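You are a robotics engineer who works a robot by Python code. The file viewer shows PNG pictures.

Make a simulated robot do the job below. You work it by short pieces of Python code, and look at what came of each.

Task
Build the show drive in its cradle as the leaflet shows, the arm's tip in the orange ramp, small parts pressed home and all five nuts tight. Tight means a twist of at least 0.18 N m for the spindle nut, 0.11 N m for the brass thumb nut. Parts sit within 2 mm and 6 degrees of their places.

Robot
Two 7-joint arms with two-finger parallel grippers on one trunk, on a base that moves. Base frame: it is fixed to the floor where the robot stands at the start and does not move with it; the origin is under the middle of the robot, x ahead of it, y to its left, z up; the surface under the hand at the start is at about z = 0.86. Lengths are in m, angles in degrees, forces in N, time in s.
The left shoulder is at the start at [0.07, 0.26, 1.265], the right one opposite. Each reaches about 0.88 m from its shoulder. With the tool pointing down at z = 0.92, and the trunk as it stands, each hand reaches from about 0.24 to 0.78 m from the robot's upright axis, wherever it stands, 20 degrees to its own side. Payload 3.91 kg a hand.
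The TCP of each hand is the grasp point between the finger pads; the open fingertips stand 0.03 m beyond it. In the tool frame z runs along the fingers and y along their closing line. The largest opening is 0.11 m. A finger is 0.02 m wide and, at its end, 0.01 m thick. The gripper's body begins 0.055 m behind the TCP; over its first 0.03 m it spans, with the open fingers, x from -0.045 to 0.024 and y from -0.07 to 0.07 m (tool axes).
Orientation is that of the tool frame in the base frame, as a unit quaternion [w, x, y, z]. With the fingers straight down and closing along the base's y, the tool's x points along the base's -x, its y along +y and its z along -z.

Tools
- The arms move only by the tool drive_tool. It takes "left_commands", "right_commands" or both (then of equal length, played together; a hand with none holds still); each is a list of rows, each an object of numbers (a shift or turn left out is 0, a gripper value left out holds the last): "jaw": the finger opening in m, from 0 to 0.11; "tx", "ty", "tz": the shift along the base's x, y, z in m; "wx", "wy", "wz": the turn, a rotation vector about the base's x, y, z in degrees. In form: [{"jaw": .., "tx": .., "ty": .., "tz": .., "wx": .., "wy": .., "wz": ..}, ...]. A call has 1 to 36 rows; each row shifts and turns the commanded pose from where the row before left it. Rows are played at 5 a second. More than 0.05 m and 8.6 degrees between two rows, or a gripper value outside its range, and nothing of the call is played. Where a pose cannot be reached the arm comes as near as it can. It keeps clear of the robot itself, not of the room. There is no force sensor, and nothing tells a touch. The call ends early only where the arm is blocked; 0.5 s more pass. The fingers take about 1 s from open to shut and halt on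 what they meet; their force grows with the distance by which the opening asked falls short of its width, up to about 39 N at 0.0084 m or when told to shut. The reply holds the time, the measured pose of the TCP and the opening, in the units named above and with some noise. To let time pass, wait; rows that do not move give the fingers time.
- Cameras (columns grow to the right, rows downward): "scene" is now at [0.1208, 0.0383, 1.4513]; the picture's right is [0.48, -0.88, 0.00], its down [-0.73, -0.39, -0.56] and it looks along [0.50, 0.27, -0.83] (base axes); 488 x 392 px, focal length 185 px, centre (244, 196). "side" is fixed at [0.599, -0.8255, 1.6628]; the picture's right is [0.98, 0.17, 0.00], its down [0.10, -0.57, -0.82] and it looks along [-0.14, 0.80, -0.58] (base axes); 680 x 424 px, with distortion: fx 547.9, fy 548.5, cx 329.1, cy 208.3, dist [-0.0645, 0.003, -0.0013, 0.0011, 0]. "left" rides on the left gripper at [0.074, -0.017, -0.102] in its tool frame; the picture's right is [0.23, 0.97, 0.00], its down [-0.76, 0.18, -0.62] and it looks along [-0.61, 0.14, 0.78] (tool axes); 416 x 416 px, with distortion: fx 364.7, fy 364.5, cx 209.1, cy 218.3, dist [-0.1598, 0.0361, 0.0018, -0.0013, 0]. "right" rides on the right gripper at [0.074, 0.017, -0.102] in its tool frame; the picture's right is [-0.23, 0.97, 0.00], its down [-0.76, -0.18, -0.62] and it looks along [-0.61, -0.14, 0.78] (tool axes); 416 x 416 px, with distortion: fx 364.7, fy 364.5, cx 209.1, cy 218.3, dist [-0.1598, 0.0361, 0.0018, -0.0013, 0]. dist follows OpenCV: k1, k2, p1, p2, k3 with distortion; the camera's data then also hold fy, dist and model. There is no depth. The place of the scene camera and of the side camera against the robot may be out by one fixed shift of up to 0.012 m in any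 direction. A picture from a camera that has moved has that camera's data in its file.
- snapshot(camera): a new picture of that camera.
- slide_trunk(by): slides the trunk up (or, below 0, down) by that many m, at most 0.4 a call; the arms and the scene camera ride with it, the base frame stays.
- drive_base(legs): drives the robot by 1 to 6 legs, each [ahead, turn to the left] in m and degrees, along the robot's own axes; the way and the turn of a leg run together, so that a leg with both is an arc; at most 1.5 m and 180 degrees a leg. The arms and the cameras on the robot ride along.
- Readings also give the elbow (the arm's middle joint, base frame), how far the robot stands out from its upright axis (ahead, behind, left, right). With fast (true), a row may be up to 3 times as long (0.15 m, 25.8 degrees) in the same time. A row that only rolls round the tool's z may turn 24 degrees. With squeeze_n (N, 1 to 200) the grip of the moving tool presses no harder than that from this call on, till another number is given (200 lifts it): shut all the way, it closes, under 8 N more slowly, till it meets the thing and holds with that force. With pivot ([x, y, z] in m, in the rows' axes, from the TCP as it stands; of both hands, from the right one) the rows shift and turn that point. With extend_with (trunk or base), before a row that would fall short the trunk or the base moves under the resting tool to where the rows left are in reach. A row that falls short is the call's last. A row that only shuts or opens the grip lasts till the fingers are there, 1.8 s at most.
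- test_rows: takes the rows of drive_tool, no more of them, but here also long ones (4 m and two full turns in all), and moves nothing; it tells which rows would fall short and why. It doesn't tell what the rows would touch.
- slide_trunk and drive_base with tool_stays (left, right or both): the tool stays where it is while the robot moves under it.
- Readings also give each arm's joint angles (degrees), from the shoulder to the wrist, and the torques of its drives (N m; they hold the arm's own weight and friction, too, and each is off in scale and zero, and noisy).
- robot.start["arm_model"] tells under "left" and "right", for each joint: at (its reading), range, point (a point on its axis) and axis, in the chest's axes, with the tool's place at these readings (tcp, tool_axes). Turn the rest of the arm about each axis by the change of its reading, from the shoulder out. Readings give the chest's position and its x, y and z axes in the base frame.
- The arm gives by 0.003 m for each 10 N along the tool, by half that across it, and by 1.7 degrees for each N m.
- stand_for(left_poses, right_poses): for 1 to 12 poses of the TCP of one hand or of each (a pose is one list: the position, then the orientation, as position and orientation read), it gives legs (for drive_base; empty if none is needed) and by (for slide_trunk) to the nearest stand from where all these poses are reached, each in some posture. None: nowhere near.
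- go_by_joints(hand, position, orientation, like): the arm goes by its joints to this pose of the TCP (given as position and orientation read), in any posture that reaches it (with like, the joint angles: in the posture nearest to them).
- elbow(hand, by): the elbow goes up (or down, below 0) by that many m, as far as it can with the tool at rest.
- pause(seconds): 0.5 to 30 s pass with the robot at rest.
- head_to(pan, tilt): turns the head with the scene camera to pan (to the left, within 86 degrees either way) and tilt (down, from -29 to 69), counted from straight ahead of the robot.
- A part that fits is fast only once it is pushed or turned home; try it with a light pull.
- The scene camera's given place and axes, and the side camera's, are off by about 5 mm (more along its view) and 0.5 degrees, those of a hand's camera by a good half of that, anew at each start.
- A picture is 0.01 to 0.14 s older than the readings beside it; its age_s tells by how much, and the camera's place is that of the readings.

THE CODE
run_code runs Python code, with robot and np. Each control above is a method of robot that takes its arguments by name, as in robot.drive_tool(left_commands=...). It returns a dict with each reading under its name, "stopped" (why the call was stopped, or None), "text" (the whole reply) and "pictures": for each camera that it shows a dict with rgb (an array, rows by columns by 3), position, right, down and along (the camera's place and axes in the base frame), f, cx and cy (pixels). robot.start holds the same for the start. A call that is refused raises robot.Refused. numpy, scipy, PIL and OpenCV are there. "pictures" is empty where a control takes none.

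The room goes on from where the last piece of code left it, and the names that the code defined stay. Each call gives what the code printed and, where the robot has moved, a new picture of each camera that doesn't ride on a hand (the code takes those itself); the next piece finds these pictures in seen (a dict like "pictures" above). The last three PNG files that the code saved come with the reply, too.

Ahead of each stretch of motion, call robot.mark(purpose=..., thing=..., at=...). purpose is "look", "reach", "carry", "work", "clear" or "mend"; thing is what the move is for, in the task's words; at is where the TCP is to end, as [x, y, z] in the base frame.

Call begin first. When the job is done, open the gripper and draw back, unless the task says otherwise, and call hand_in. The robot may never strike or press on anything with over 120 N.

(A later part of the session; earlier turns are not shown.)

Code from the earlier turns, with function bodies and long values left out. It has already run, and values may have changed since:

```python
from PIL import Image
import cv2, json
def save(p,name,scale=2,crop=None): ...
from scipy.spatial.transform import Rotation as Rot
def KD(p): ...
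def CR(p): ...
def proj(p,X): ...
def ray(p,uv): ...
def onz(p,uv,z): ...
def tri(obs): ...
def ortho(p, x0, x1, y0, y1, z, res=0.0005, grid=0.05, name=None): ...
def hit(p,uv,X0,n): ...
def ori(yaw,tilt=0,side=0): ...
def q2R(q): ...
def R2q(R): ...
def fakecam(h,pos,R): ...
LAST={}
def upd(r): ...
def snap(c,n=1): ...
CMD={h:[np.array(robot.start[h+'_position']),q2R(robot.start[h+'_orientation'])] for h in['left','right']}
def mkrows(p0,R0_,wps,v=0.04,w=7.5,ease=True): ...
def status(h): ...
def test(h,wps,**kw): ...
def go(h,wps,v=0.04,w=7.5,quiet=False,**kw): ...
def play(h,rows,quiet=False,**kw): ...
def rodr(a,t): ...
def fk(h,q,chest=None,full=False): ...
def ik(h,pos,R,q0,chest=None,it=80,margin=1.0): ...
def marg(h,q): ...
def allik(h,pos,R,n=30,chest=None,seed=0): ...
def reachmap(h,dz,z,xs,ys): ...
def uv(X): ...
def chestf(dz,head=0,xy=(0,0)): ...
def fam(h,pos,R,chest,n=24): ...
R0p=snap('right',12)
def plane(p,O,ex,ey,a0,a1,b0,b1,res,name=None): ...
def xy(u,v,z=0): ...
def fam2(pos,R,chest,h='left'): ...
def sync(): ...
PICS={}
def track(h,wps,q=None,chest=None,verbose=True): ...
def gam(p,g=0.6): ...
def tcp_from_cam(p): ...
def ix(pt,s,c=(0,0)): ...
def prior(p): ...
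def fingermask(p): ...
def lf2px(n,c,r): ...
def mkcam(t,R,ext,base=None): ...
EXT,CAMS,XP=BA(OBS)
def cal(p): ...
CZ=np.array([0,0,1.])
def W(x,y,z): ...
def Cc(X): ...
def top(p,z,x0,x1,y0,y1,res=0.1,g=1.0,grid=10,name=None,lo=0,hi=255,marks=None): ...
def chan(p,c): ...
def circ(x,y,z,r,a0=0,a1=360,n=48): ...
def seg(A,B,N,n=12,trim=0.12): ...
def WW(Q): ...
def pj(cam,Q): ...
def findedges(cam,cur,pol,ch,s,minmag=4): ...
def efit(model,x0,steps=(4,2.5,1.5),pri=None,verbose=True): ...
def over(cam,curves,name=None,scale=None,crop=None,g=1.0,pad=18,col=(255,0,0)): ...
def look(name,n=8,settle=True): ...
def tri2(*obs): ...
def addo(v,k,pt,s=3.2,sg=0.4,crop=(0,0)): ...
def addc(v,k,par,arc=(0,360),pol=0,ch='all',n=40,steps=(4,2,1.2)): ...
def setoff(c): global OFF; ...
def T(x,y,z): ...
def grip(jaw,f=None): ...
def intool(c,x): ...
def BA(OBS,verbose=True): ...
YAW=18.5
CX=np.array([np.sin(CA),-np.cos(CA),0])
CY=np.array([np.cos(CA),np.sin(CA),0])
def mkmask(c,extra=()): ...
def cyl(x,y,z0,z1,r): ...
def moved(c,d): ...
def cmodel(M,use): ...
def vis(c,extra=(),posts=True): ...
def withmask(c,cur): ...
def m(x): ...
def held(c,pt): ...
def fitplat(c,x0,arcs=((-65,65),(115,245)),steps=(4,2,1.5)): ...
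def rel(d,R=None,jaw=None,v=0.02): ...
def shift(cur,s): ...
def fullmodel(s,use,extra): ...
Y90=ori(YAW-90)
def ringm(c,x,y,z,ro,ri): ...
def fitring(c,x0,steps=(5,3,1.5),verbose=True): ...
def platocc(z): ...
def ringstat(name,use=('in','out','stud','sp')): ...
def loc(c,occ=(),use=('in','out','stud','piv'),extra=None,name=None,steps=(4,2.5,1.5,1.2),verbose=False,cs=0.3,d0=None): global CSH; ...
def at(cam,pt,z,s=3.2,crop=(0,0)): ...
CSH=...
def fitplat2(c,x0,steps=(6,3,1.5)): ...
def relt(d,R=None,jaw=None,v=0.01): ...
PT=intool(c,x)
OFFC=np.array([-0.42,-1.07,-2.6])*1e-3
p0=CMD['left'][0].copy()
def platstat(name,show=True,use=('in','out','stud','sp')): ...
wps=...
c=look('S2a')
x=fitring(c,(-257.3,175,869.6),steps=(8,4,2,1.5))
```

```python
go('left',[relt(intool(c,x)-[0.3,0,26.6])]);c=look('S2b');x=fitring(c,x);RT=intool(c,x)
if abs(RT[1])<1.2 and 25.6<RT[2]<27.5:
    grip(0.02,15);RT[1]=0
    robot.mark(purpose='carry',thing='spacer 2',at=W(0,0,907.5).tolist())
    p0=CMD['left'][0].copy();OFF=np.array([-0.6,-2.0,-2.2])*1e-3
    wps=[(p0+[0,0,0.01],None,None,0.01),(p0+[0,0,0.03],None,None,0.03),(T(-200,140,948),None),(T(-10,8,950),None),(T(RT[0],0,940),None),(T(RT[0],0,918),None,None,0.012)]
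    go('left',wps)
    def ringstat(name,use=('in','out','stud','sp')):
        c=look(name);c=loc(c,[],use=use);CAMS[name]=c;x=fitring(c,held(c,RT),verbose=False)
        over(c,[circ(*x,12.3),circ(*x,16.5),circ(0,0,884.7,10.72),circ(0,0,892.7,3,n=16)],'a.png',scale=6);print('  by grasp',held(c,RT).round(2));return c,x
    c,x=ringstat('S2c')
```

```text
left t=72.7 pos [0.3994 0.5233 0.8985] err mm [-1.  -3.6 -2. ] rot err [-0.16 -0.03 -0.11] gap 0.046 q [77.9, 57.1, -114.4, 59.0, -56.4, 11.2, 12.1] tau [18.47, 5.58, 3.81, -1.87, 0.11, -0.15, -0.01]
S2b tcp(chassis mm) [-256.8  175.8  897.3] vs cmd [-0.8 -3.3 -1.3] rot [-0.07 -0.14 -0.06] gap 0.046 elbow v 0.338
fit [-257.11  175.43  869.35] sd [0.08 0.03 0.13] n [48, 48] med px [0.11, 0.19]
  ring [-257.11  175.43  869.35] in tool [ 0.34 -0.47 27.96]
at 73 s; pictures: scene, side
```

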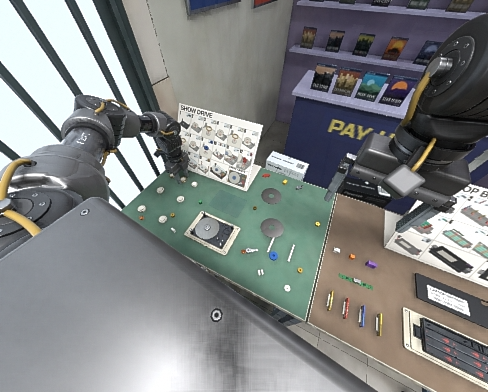

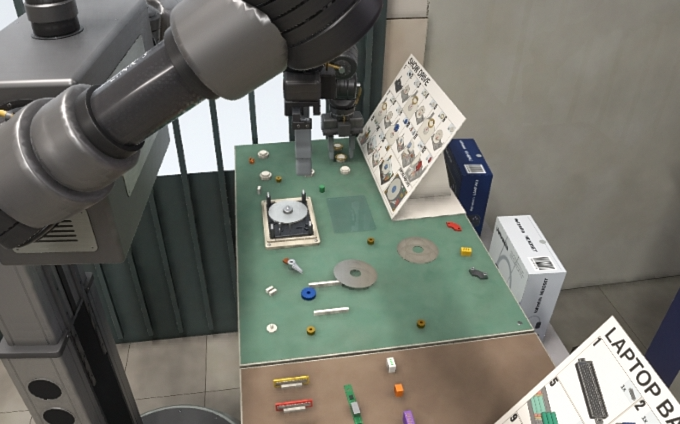

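```python
go('left',[relt((0,-0.3,1.5),jaw=0.04)],squeeze_n=15,quiet=True)
grip(0.02,15);c=look('S2b2',settle=False);x=fitring(c,x);RT=intool(c,x)
def ringstat(name,use=('in','out','stud','sp')):
    c=look(name);c=loc(c,[],use=use);CAMS[name]=c;x=fitring(c,held(c,RT),verbose=False)
    over(c,[circ(*x,12.3),circ(*x,16.5),circ(0,0,884.7,10.72),circ(0,0,892.7,3,n=16)],'a.png',scale=6);print('  by grasp',held(c,RT).round(2));return c,x
if LAST['left_finger_gap']>0.031 and 25<RT[2]<28:
    robot.mark(purpose='carry',thing='spacer 2',at=W(0,0,907.5).tolist())
    p0=CMD['left'][0].copy();OFF=np.array([-0.6,-2.0,-2.2])*1e-3
    wps=[(p0+[0,0,0.01],None,None,0.01),(p0+[0,0,0.03],None,None,0.03),(T(-200,140,948),None),(T(-10,8,950),None),(T(RT[0],0,940),None),(T(RT[0],0,918),None,None,0.012)]
    go('left',wps)
    c,x=ringstat('S2c')
```

```text
left t=75.3 pos [0.3986 0.5234 0.8975] err mm [-1.5 -3.4 -1.5] rot err [-0.07 -0.09 -0.02] gap 0.0321 q [77.6, 57.0, -114.3, 58.7, -56.2, 11.3, 12.0] tau [17.6, 5.55, 3.74, -2.06, 0.13, -0.1, -0.05]
S2b2 tcp(chassis mm) [-256.6  174.6  895.9] vs cmd [-1.6 -3.8 -1.3] rot [-0.12 -0.1  -0.08] gap 0.0321 elbow v 0.34
fit [-256.99  174.41  869.55] sd [0.08 0.03 0.15] n [31, 48] med px [0.1, 0.1]
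  ring [-256.99  174.41  869.55] in tool [ 0.43 -0.23 26.34]
left t=78.4 pos [0.3146 0.2239 0.9204] err mm [-0.5 -2.  -1.6] rot err [-0.16 -0.03 -0.11] gap 0.0321 q [78.3, 54.2, -114.7, 126.3, -65.0, -25.3, 73.3] tau [14.61, 4.24, 4.01, 1.56, 0.18, -0.13, -0.11]
S2c tcp(chassis mm) [  0.1  -0.2 918.9] vs cmd [-0.9 -1.8 -1.3] rot [-0.14 -0.08 -0.08] gap 0.0321 elbow v 0.327
  located tcp [ -0.16   0.07 917.42] tilt/yaw [  0.11   0.16 -90.26] d [-0.29  0.29 -1.5   0.3  -0.03 -0.18] cradle [-0.8   0.41 -0.24]
  ring [ -0.82  -0.13 891.21] in tool [ 0.61 -0.27 26.21]
a.png crop (147, 113, 264, 219) scale 6
  by grasp [ -0.64  -0.09 891.08]
at 79 s; pictures: scene, side, a.png
```

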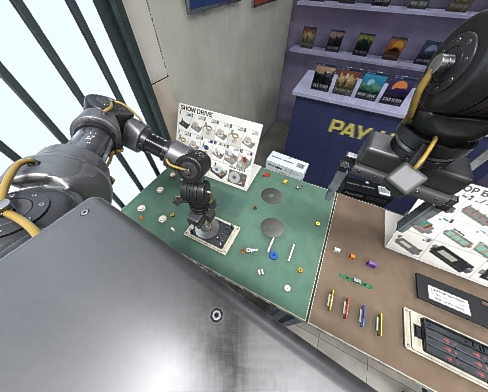

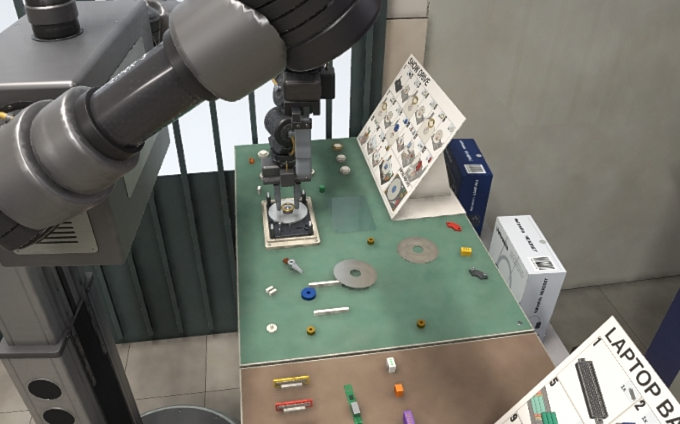

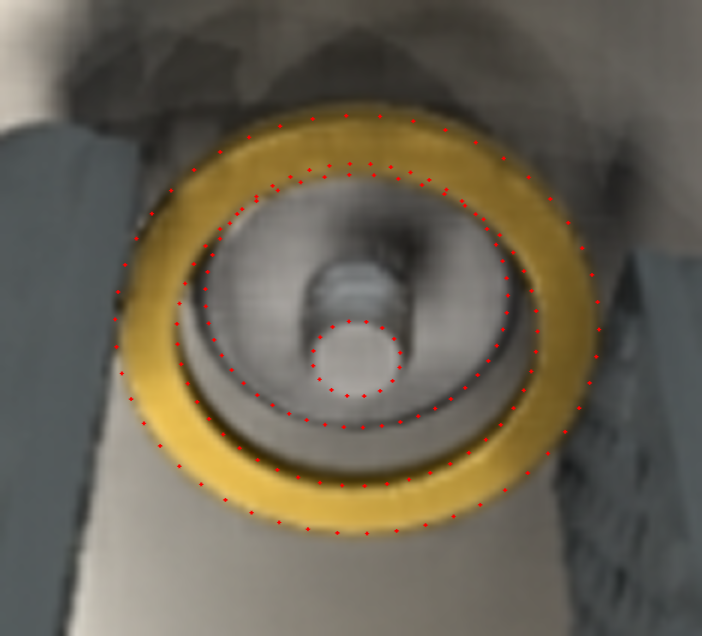

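```python
go('left',[rel((0.4,0.1,-1.5)),rel((0.4,0.1,-9.6),v=0.004)]);c,x=ringstat('S2d',use=('in','out','stud','sp','hub'))
def ringrest(name,z):
    c=look(name,settle=False);c=loc(c,use=('in','out','stud','sp','hub'));cc=dict(c);mkmask(cc);CAMS[name]=c
    x=efit(lambda x:[(cc,circ(x[0],x[1],x[2],16.5),-1,'rb')],[0,0,z]);over(c,[circ(*x,16.5)],'b.png',scale=6)
if held(c,RT)[2]<883.5 and x[2]<884.5:
    robot.mark(purpose='clear',thing='spacer 2',at=W(0,0,950).tolist())
    grip(0.044);ringrest('S2e',880.3)
```

```text
left t=79.9 pos [0.3146 0.2238 0.9102] err mm [-0.7 -1.7 -2.2] rot err [-0.09  0.07  0.05] gap 0.0321 q [77.0, 53.7, -114.8, 125.2, -64.2, -26.1, 72.7] tau [14.1, 2.59, 4.28, 2.5, 0.72, 0.35, -0.1]
S2d tcp(chassis mm) [  1.2  -0.6 909.2] vs cmd [-1.1 -2.6 -1.4] rot [-0.06  0.   -0.01] gap 0.0321 elbow v 0.323
  located tcp [  0.61  -0.17 908.81] tilt/yaw [  0.27   0.19 -90.16] d [-0.57  0.43 -0.42  0.25 -0.27 -0.15] cradle [-0.68  0.59 -0.18]
  ring [ -0.16  -0.25 882.91] in tool [ 0.72 -0.23 25.91]
a.png crop (147, 113, 264, 219) scale 6
  by grasp [  0.13  -0.25 882.47]
left t=81.0 pos [0.3143 0.2223 0.9106] err mm [-1.  -3.2 -1.8] rot err [0.07 0.09 0.05] gap 0.0444 q [76.9, 53.5, -114.8, 125.2, -64.2, -26.2, 72.9] tau [14.84, 4.35, 4.02, 1.56, 0.17, 0.04, -0.1]
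S2e tcp(chassis mm) [  1.6  -0.8 908.9] vs cmd [-1.2 -3.  -1.7] rot [0.05 0.04 0.03] gap 0.0444 elbow v 0.323
  located tcp [  2.4   -0.61 908.64] tilt/yaw [  0.29   0.13 -90.19] d [ 0.85  0.2  -0.25  0.08 -0.33 -0.23] cradle [-0.58  0.63 -0.21]
fit [  0.14   0.1  879.89] sd [0.11 0.04 0.18] n [48] med px [0.19]
b.png crop (150, 107, 266, 213) scale 6
at 81 s; pictures: scene, side, a.png, b.png
```

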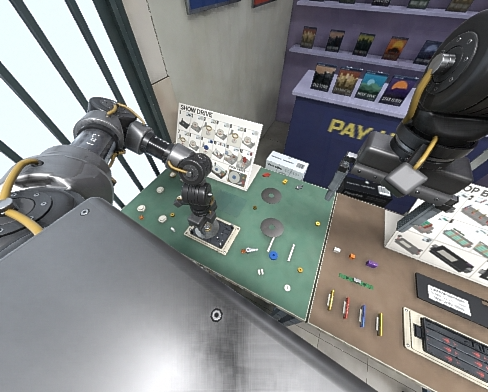

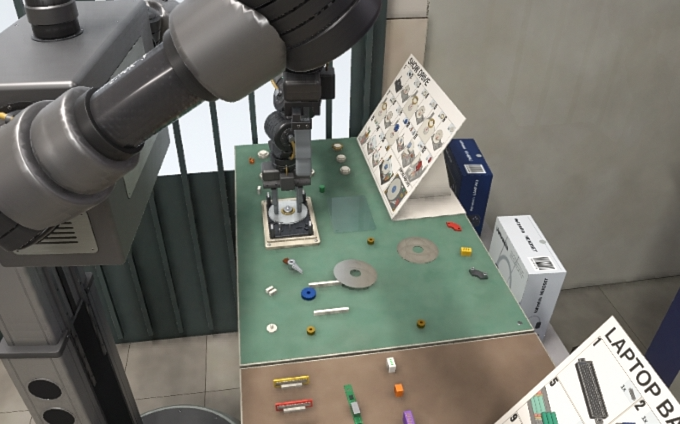

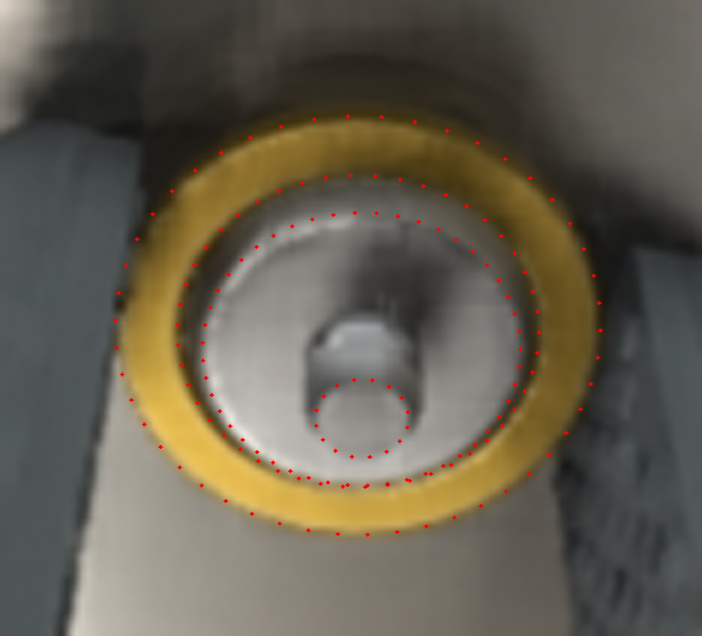

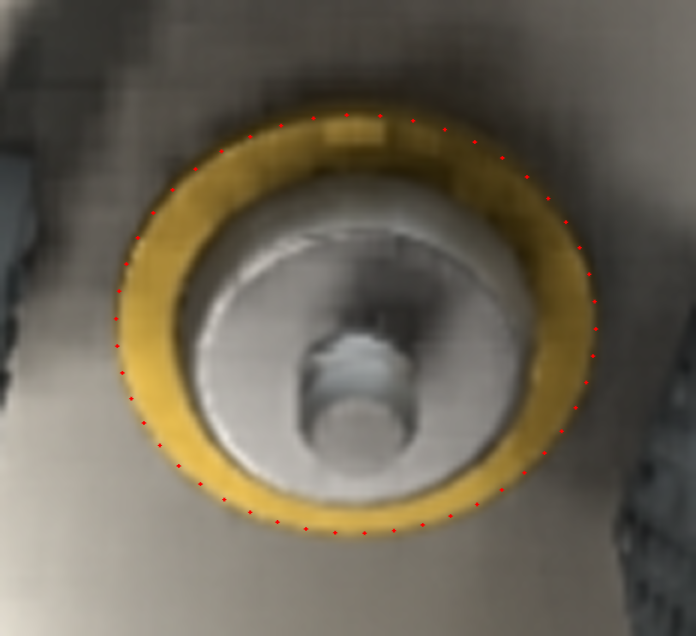

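```python
def tcirc(x,y,z,r,sx,sy,a0=0,a1=360,n=60):
    Q,T_,N=circ(0,0,0,r,a0,a1,n);nrm=np.array([-np.tan(np.radians(sx)),-np.tan(np.radians(sy)),1]);nrm/=np.linalg.norm(nrm)
    ax=np.cross([0,0,1],nrm);s=np.linalg.norm(ax);Rm=np.eye(3) if s<1e-9 else Rot.from_rotvec(ax/s*np.arcsin(s)).as_matrix()
    return Q@Rm.T+[x,y,z],T_@Rm.T,N@Rm.T
top(R0p,864,100,420,-90,260,0.32,grid=20,name='a.png')
for cam_,pt in [(R0p,(600,215)),(PICS['R1'],(674,135))]:
    g=at(cam_,pt,864,s=2)
    x=efit(lambda x:[(cam_,tcirc(x[0],x[1],x[2],47.5,x[3],x[4]),0,'all')],[g[0],g[1],864,3,-4],steps=(5,3,1.5))
for n,pt in [('L0',(162,230)),('L1',(274,197))]:
    cam_=CAMS[n];g=at(cam_,pt,860,s=2);mkmask(cam_) if 'gap' in cam_ else None
    x=efit(lambda x:[(cam_,circ(x[0],x[1],x[2],47.5),0,'all')],[g[0],g[1],860],steps=(5,3,1.5))
top(CAMS['L1'],860,-100,300,100,440,0.35,grid=20,name='b.png');
```

```text
fit [237.69 125.16 859.69   2.22  -6.57] sd [0.07 0.34 0.75 0.32 0.28] n [55] med px [0.07]
fit [239.   124.42 862.46   1.6   -5.63] sd [0.35 0.48 1.37 0.41 0.41] n [57] med px [0.11]
fit [167.15 282.54 859.39] sd [0.14 0.16 0.43] n [37] med px [0.1]
fit [167.39 282.16 860.53] sd [0.09 0.16 0.39] n [48] med px [0.1]
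at 81 s; pictures: a.png, b.png
```

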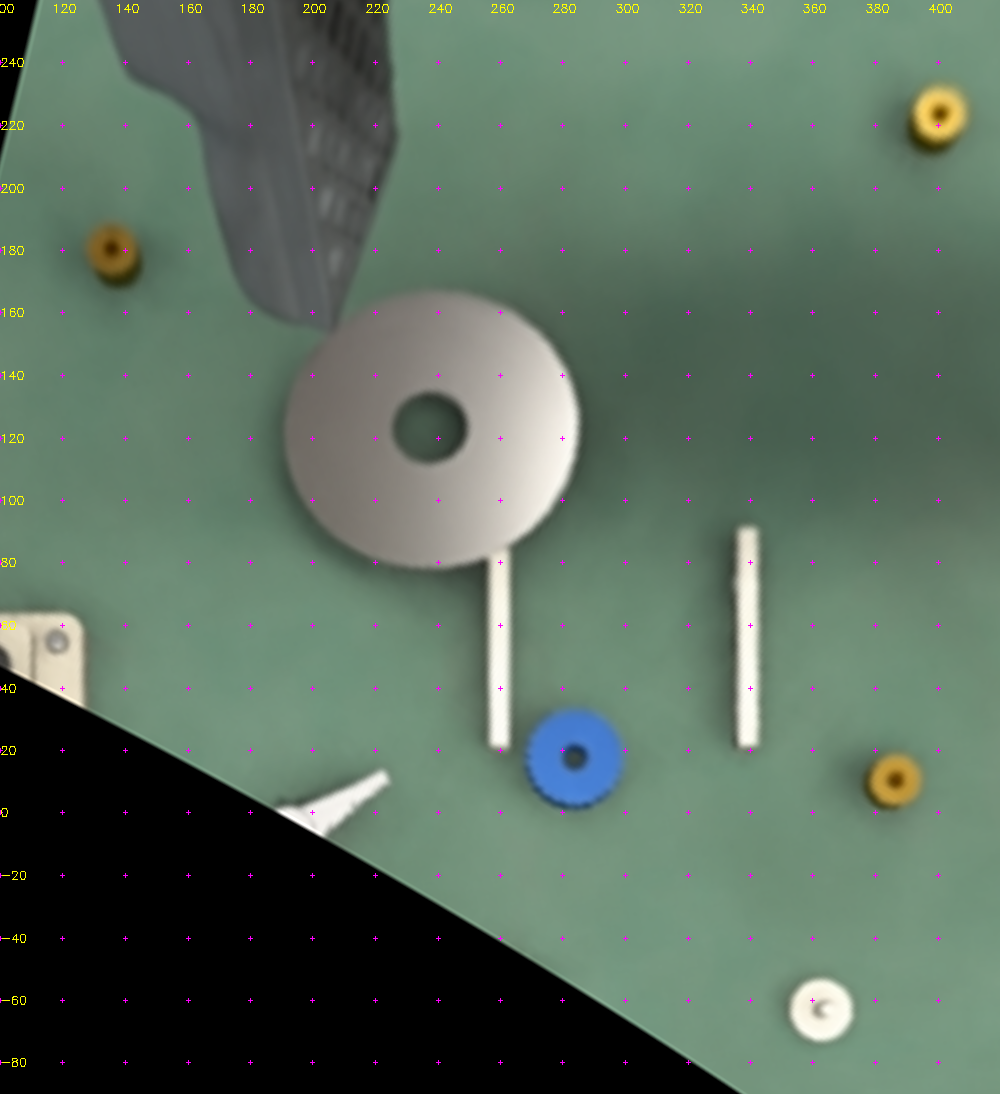

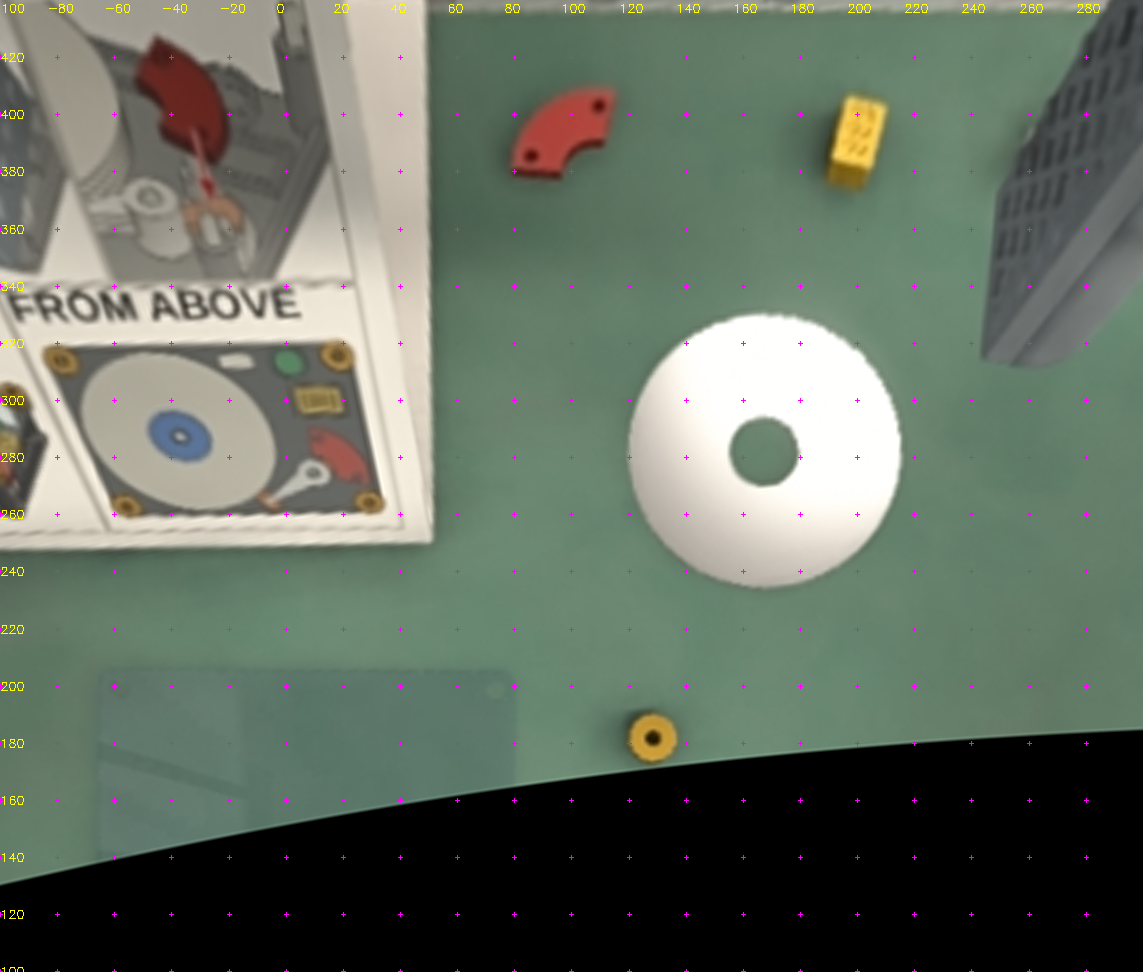

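```python
def oriN(sx,sy,cam_deg):
    n=-np.tan(np.radians(sx))*CX-np.tan(np.radians(sy))*CY+CZ;n/=np.linalg.norm(n)
    z=-n;x=np.cos(np.radians(cam_deg))*CX+np.sin(np.radians(cam_deg))*CY;x=x-z*(x@z);x/=np.linalg.norm(x)
    return np.c_[x,np.cross(z,x),z]
def oriC(cam_deg): return oriN(0,0,cam_deg)
print(np.abs(oriC(180)-Y90).max())
RP=oriN(1.9,-6.0,108);OFF=np.array([-0.8,-2.0,-1.8])*1e-3
tgt=W(231,125,864.5)-RP[:,2]*0.060-OFF
robot.mark(purpose='reach',thing='platter 3',at=(tgt+RP[:,2]*0.033).tolist())
wps=[(T(2,0,928),None,None,0.025),(T(10,4,952),None),(T(100,50,955),oriC(150),0.11),(tgt+[0,0,0.012],RP),(tgt,None)]
track('left',wps);test('left',wps)
go('left',wps,w=8.4,squeeze_n=200);c=look('G3a');mkmask(c)
x=efit(lambda x:[(c,tcirc(x[0],x[1],x[2],47.5,x[3],x[4],n=90),0,'all')],[231,125,864.5,1.9,-6],steps=(10,5,2,1.5));print(intool(c,x))
over(c,[tcirc(x[0],x[1],x[2],47.5,x[3],x[4]),tcirc(x[0],x[1],x[2],12.3,x[3],x[4],n=20)],'a.png',crop=(0,0,416,300),scale=3);
```

```text
1.1102230246251565e-16
[0.372 0.109 0.932] True [  80.   54. -114.  128.  -67.  -24.   75.] max elbow v 0.326
[0.376 0.101 0.956] True [  83.   54. -113.  130.  -70.  -21.   79.] max elbow v 0.321
[0.421 0.011 0.959] True [  85.   37. -111.  122.  -71.  -16.   58.] max elbow v 0.303
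[ 0.501 -0.119  0.94 ] True [  85.   16. -111.   90.  -66.    1.    7.] max elbow v 0.214
[ 0.501 -0.119  0.928] True [  83.   15. -112.   88.  -65.    1.    6.] max elbow v 0.094
every row is in reach
left t=84.3 pos [0.5108 0.0484 0.926 ] err mm [-1.5 -2.3 -1.7] rot err [-0.32  0.1  -0.2 ] gap 0.1101 q [82.6, 15.2, -111.7, 88.0, -65.3, 0.1, 6.1] tau [24.06, 1.99, 5.58, 0.17, 0.15, -0.03, -0.02]
G3a tcp(chassis mm) [229. 130. 924.] vs cmd [-2.  -2.4 -1.9] rot [-0.35 -0.05 -0.18] gap 0.1101 elbow v 0.096
fit [229.7  125.09 864.8    1.79  -5.76] sd [0.03 0.04 0.09 0.12 0.12] n [90] med px [0.1]
[ 1.85 -1.12 59.36]
a.png crop (0, 0, 416, 300) scale 3
at 85 s; pictures: scene, side, a.png
```

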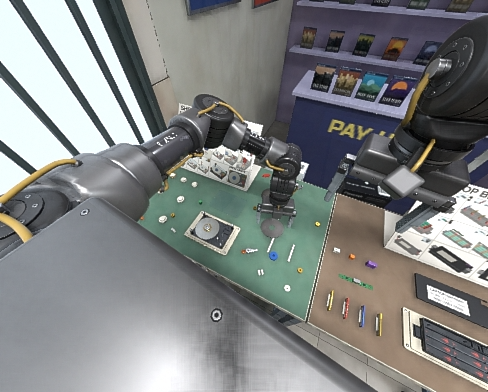

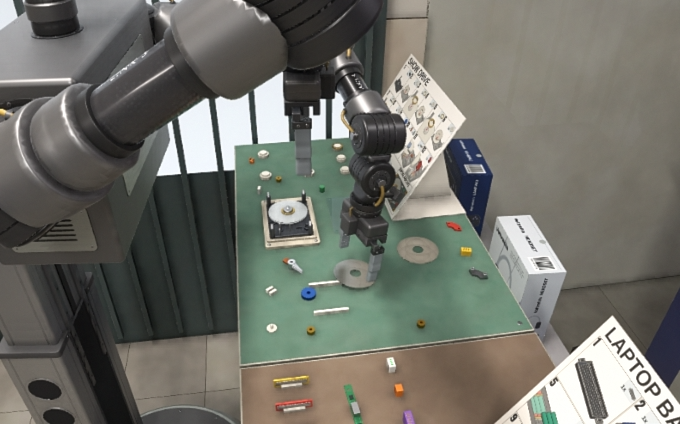

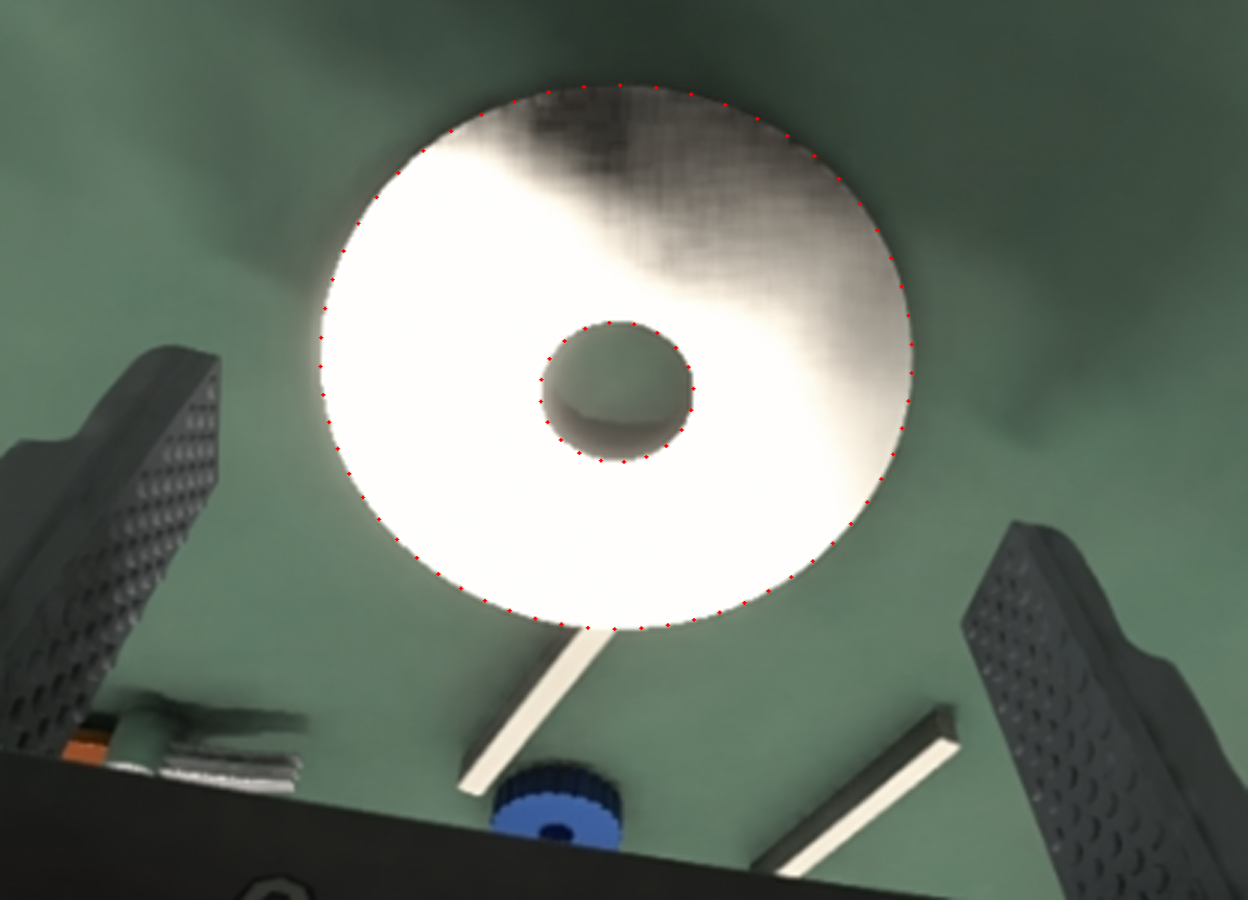

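```python
go('left',[relt(intool(c,x)-[0,0,26.8],v=0.012)]);c=look('G3b');mkmask(c)
x=efit(lambda x:[(c,tcirc(x[0],x[1],x[2],47.5,x[3],x[4],n=90),0,'all')],x,steps=(8,4,2,1.5));print(intool(c,x))
```

```text
left t=85.8 pos [0.5084 0.0474 0.8939] err mm [-1.8 -3.2 -1.3] rot err [-0.31  0.11 -0.06] gap 0.1101 q [79.3, 14.3, -112.9, 84.5, -63.0, -1.5, 3.7] tau [23.76, 1.74, 5.22, 0.28, 0.18, -0.04, 0.01]
G3b tcp(chassis mm) [228.8 127.3 891.3] vs cmd [-2.6 -3.  -2.1] rot [-0.32  0.03 -0.13] gap 0.1101 elbow v 0.087
fit [229.86 124.23 863.79   1.79  -5.75] sd [0.03 0.03 0.06 0.08 0.09] n [88] med px [0.1]
[-0.05 -0.04 27.71]
at 86 s; pictures: scene, side
```

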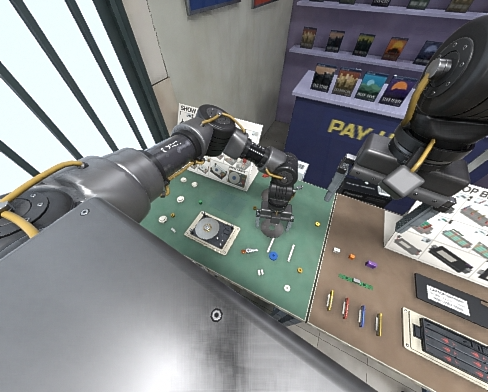

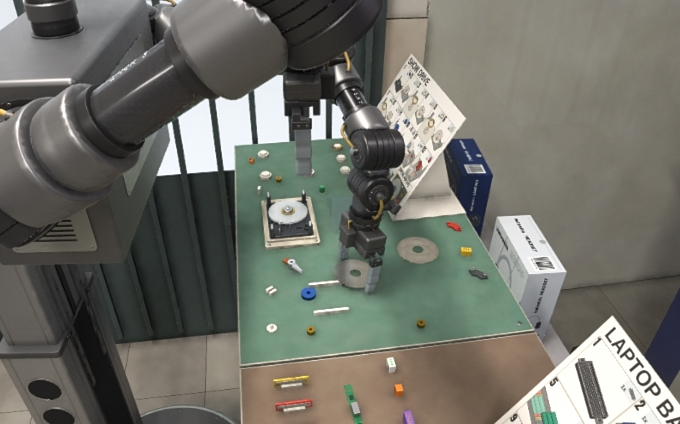

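```python
go('left',[relt((0,0,1.0),jaw=0.102)],squeeze_n=15,quiet=True)
grip(0.08,15);c=look('G3c',settle=False);mkmask(c)
x=efit(lambda x:[(c,tcirc(x[0],x[1],x[2],47.5,x[3],x[4],n=90),0,'all')],x,steps=(4,2,1.5));PT=intool(c,x);print(PT)
def fitplatT(c,x0,steps=(4,2,1.5)):
    c=dict(c);mkmask(c)
    x=efit(lambda x:[(c,tcirc(x[0],x[1],x[2],47.5,x[3],x[4],a0,a1,40),0,'all') for a0,a1 in((-75,75),(105,255))],list(x0)+[0,0],steps=steps);print('  in tool',intool(c,x));return x
def platstat(name,show=True,use=('in','out','stud','sp')):
    c=look(name);c=loc(c,[],use=use);CAMS[name]=c;x=fitplatT(c,held(c,PT));print('  by grasp',held(c,PT).round(2))
    if show: over(c,[tcirc(x[0],x[1],x[2],12.3,x[3],x[4],n=40),circ(0,0,884.7,10.72),circ(0,0,892.7,3,n=16)],'a.png',scale=7)
    return c,x
if 0.093<LAST['left_finger_gap']<0.096 and PT[2]<28.2:
    robot.mark(purpose='carry',thing='platter 3',at=W(0,0,909).tolist())
    p0=CMD['left'][0].copy();OFF=np.array([-0.8,-2.2,-2.4])*1e-3
    wps=[(p0+[0,0,0.01],None,None,0.01),(p0+[0,0,0.035],None,None,0.03),(T(190,105,948),oriC(120)),(T(10,4,951),Y90),(T(PT[0]-0.5,0,940),None),(T(PT[0]-0.5,0,917.5),None,None,0.012)]
    go('left',wps,w=8.4);c,x=platstat('P3a')
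```

```text
left t=88.4 pos [0.5089 0.0475 0.893 ] err mm [-1.3 -3.1 -1.2] rot err [-0.1  -0.19 -0.2 ] gap 0.091 q [79.2, 14.2, -113.0, 84.3, -62.9, -1.8, 3.8] tau [22.86, 1.23, 5.2, 0.31, 0.16, -0.02, -0.02]
G3c tcp(chassis mm) [228.3 128.3 890.6] vs cmd [-1.7 -2.1 -1.8] rot [-0.09 -0.21 -0.17] gap 0.091 elbow v 0.085
fit [229.21 125.48 864.17   1.74  -5.85] sd [0.04 0.03 0.08 0.08 0.11] n [70] med px [0.09]
[-0.06 -0.06 26.62]
at 88 s; pictures: scene, side
```

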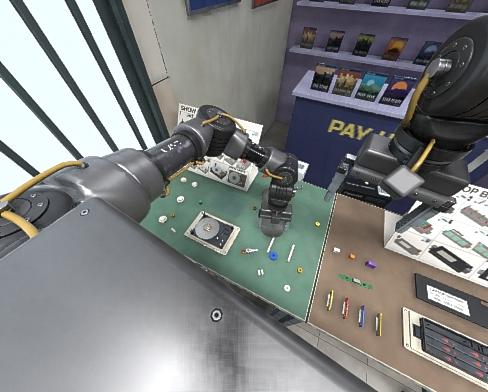

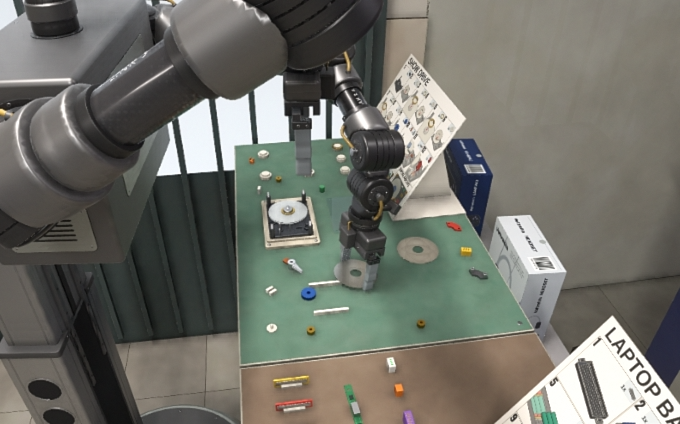

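```python
c=look('G3d');save(gam(c,0.8),'a.png',3,(0,0,416,310))
im=np.hstack([cv2.resize(gam(PICS[n],0.7)[y:y+80,x0:x0+70],None,fx=5,fy=5,interpolation=cv2.INTER_CUBIC) for n in('G3d','G1c') for x0,y in((55,100),(285,150))]);Image.fromarray(im).save('b.png')
```

```text
G3d tcp(chassis mm) [228.3 128.3 890.6] vs cmd [-1.7 -2.1 -1.8] rot [-0.04 -0.33 -0.17] gap 0.091 elbow v 0.085
at 89 s; pictures: scene, side, a.png, b.png
```

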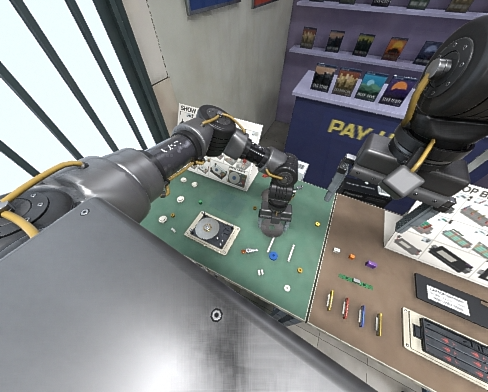

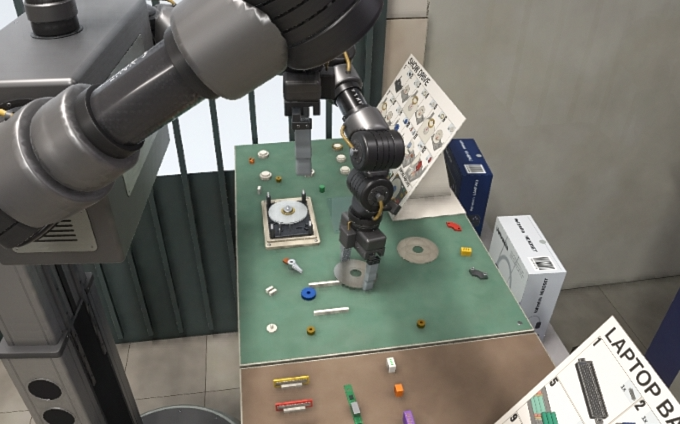

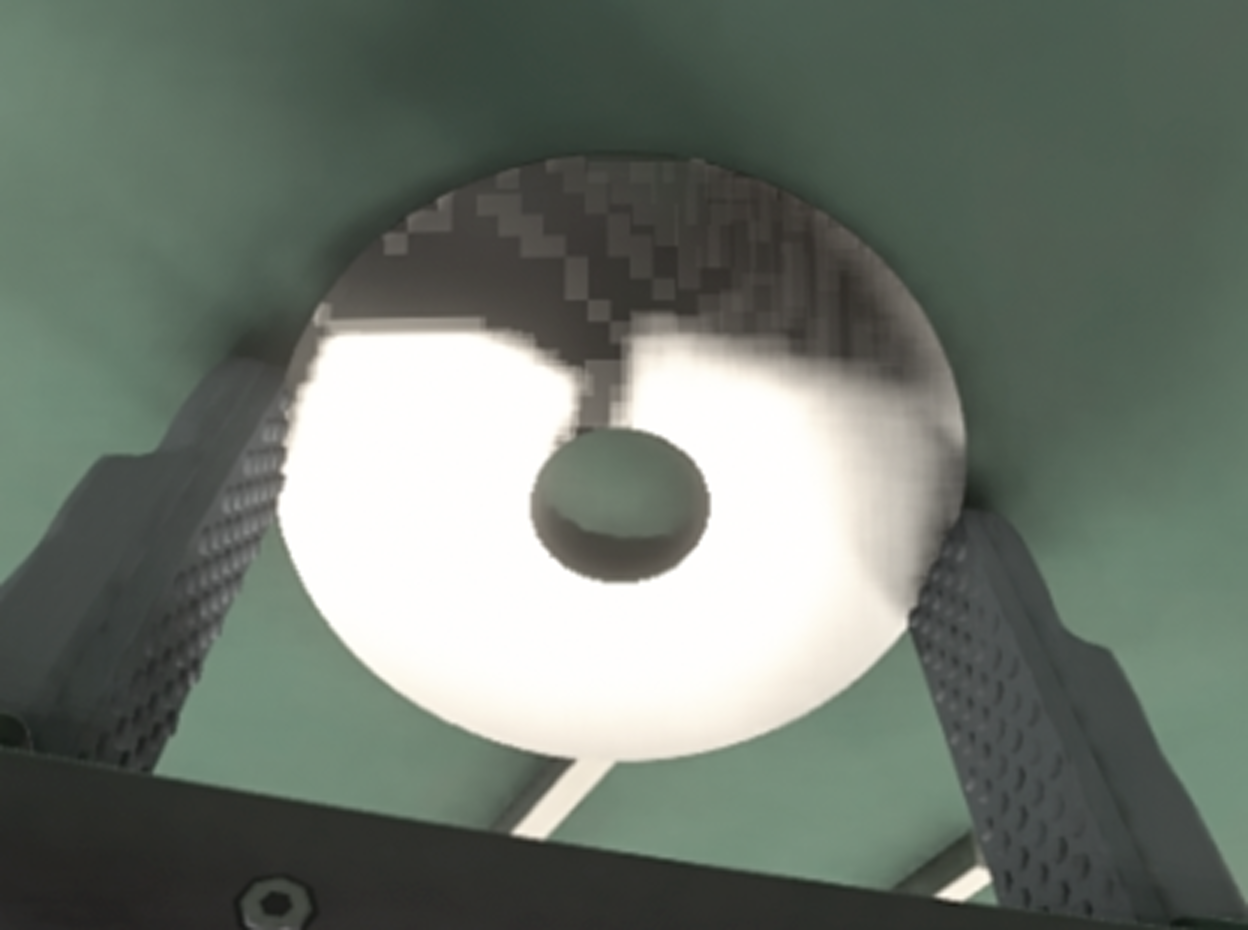

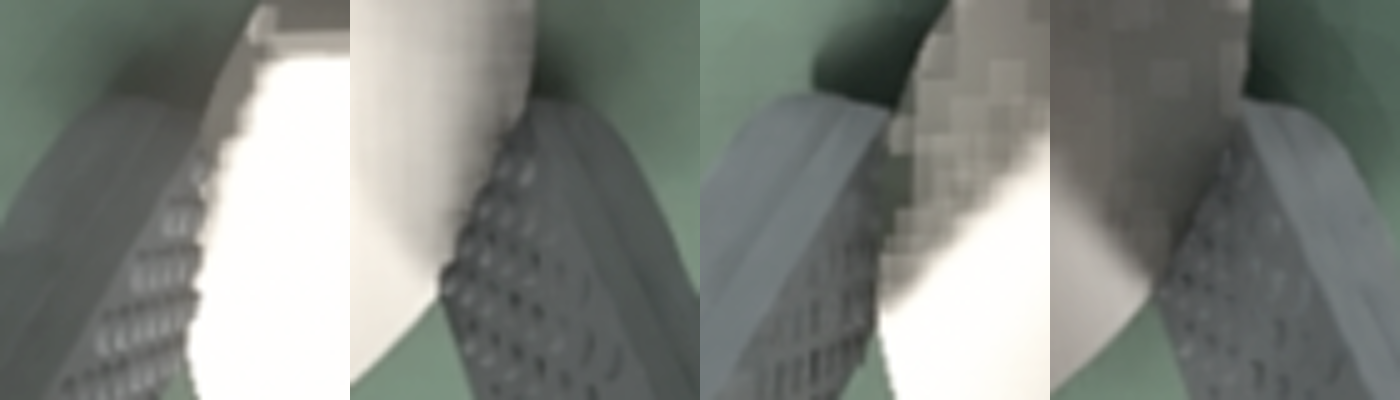

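```python
c=CAMS['G3d'];mkmask(c)
x=efit(lambda x:[(c,tcirc(x[0],x[1],x[2],47.5,x[3],x[4],a0,a1,50),0,'all') for a0,a1 in((40,176),(220,356))]+[(c,tcirc(x[0],x[1],x[2],12.25,x[3],x[4],n=30),0,'all')],x,steps=(6,3,1.5));print(intool(c,x))
t,R=c['tcp'];g=c['gap']/2
tips=[Cc(t+np.array([[k,s*g,0.03] for k in np.linspace(-0.0095,0.0095,12)])@R.T) for s in(-1,1)]
im=over(c,[tcirc(*x[:3],47.5,x[3],x[4],n=200)]+tips,'a.png',crop=(50,40,360,270),scale=4)
print(LAST['left_joint torques'],LAST['left_finger_gap'])
```

```text
fit [229.24 125.52 863.93   1.79  -5.99] sd [0.03 0.03 0.07 0.07 0.09] n [46, 49, 29] med px [0.11, 0.09, 0.19]
[-0.09 -0.02 26.83]
a.png crop (50, 40, 360, 270) scale 4
[23.33, 1.43, 4.99, 0.28, 0.15, 0.16, -0.13] 0.091
at 89 s; pictures: a.png
```

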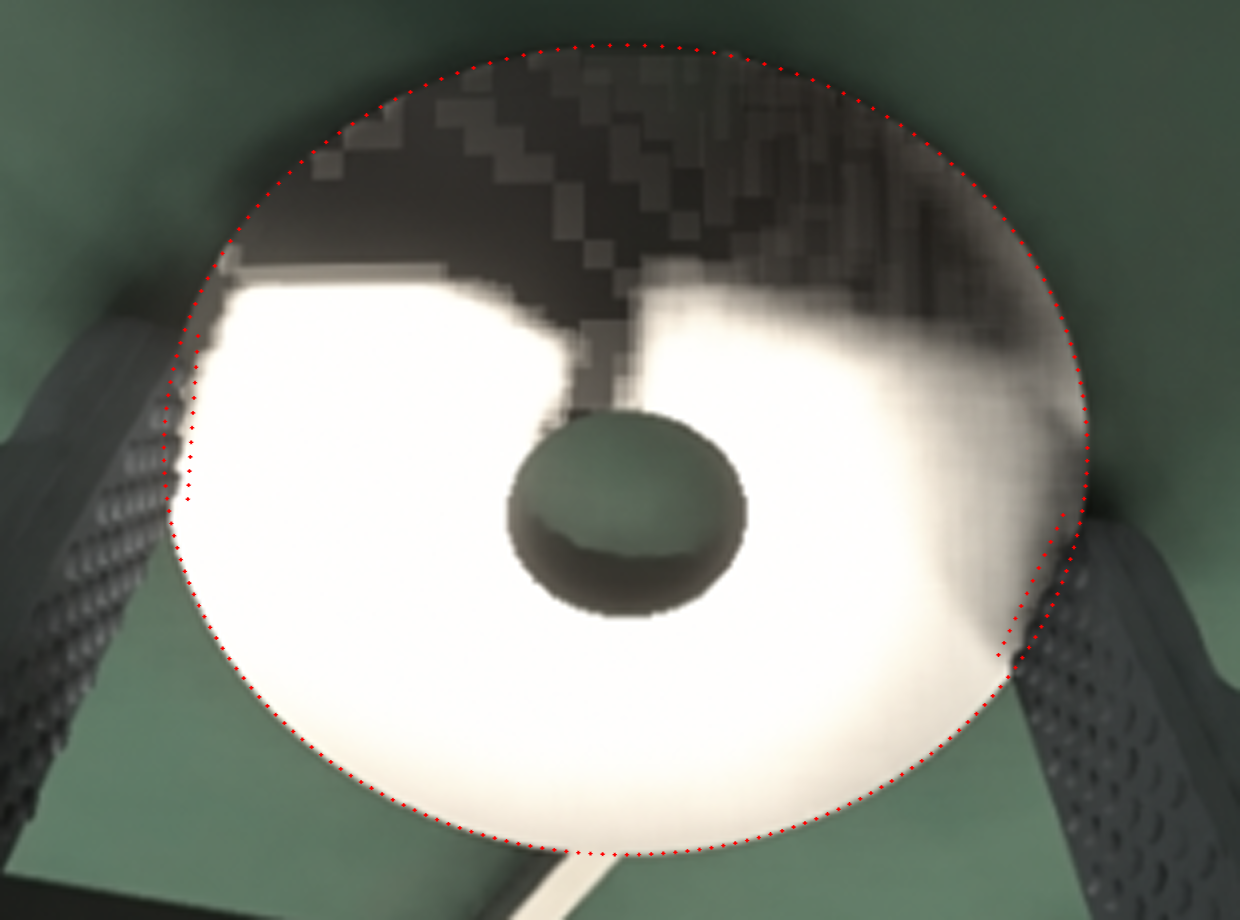

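```python
robot.mark(purpose='carry',thing='platter 3',at=W(0,0,909).tolist())
p0=CMD['left'][0].copy()
go('left',[(p0+[0,0,0.012],None,None,0.006)]);c=look('G3e',settle=False);mkmask(c)
h=held(c,PT)
x=efit(lambda x:[(c,tcirc(x[0],x[1],x[2],47.5,x[3],x[4],a0,a1,50),0,'all') for a0,a1 in((40,176),(220,356))]+[(c,tcirc(x[0],x[1],x[2],12.25,x[3],x[4],n=30),0,'all')],list(h)+[1.8,-6],steps=(6,3,1.5));print(intool(c,x))
over(c,[tcirc(*x[:3],47.5,x[3],x[4],n=100)],'a.png',crop=(0,0,416,300),scale=2.5);
```

```text
left t=89.7 pos [0.5093 0.0478 0.9039] err mm [-0.9 -2.8 -2.3] rot err [-0.24 -0.11 -0.09] gap 0.091 q [80.3, 14.6, -112.3, 85.8, -63.9, -1.4, 4.6] tau [24.26, 1.84, 5.29, -0.31, 0.06, 0.11, -0.11]
G3e tcp(chassis mm) [229.1 128.4 902.2] vs cmd [-1.3 -2.8 -2.2] rot [-0.2  -0.12 -0.18] gap 0.091 elbow v 0.09
fit [230.01 125.62 875.53   2.03  -6.45] sd [0.03 0.03 0.07 0.07 0.09] n [50, 48, 30] med px [0.12, 0.1, 0.12]
[ 0.02 -0.07 26.86]
a.png crop (0, 0, 416, 300) scale 2.5
at 90 s; pictures: scene, side, a.png
```

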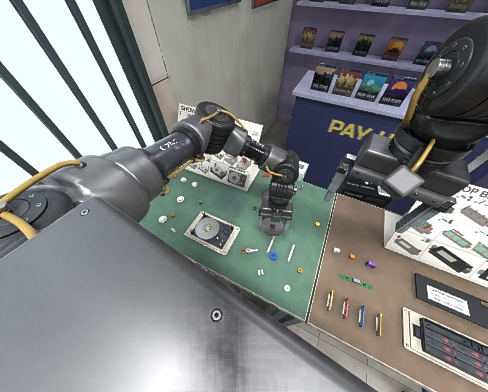

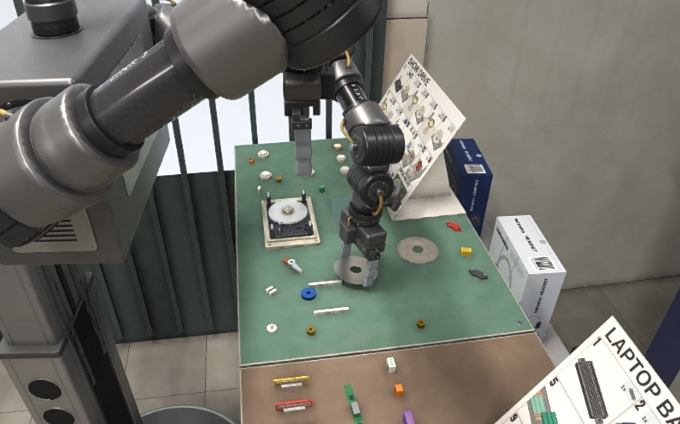

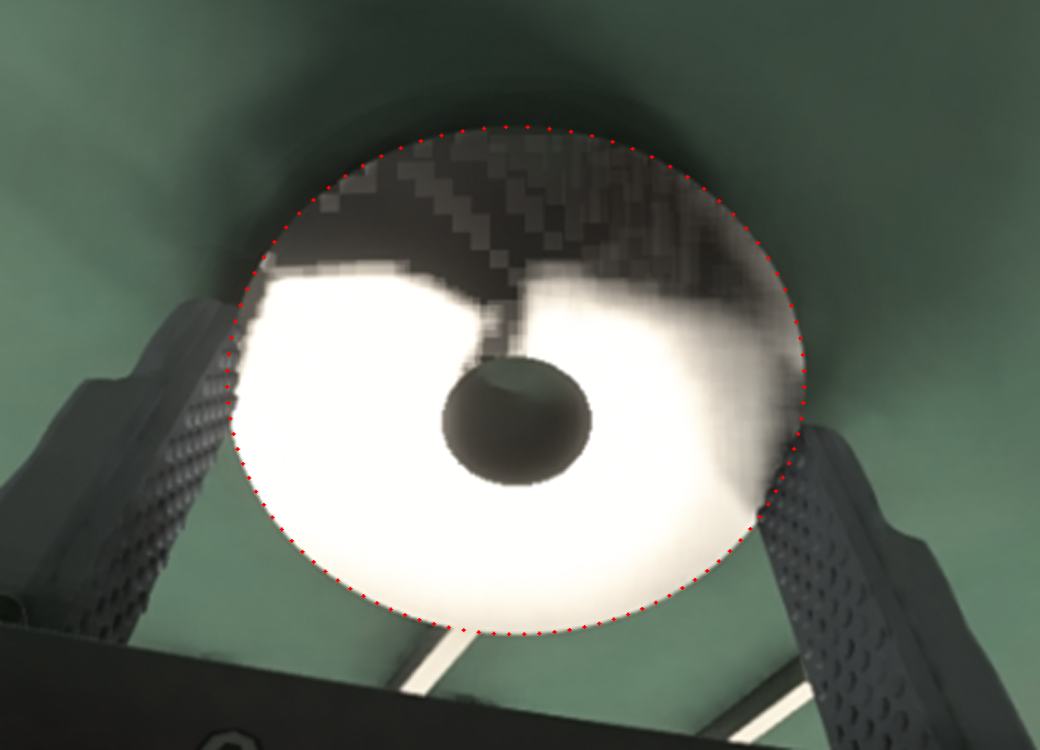

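```python
PT=np.array([0,0,26.86])
OFF=np.array([-0.8,-2.4,-2.4])*1e-3
wps=[(p0+[0,0,0.035],None,None,0.025),(T(190,105,948),oriC(120)),(T(10,4,951),Y90),(T(-0.5,0,940),None),(T(-0.5,0,917.5),None,None,0.012)]
go('left',wps,w=8.4);c,x=platstat('P3a')
```

```text
left t=93.1 pos [0.314  0.2258 0.92  ] err mm [-1.  -1.3 -1.7] rot err [ 0.19 -0.13 -0.11] gap 0.091 q [77.4, 54.2, -113.6, 126.4, -65.9, -25.7, 73.6] tau [15.61, 4.0, 4.02, 2.42, 0.02, -0.01, -0.02]
P3a tcp(chassis mm) [ -0.5  -0.1 917.9] vs cmd [-0.9 -2.5 -2. ] rot [ 0.11 -0.08 -0.14] gap 0.091 elbow v 0.326
  located tcp [  0.08  -0.3  918.02] tilt/yaw [  0.24   0.32 -90.39] d [ 0.54 -0.22  0.13  0.21 -0.16 -0.25] cradle [-0.74  0.38 -0.27]
fit [ -0.11  -0.22 891.34   0.     0.  ] sd [0.04 0.03 0.05 0.   0.  ] n [38, 36] med px [0.1, 0.31]
  in tool [ 0.08 -0.08 26.68]
  by grasp [ -0.03  -0.15 891.16]
a.png crop (158, 120, 254, 211) scale 7
at 94 s; pictures: scene, side, a.png
```

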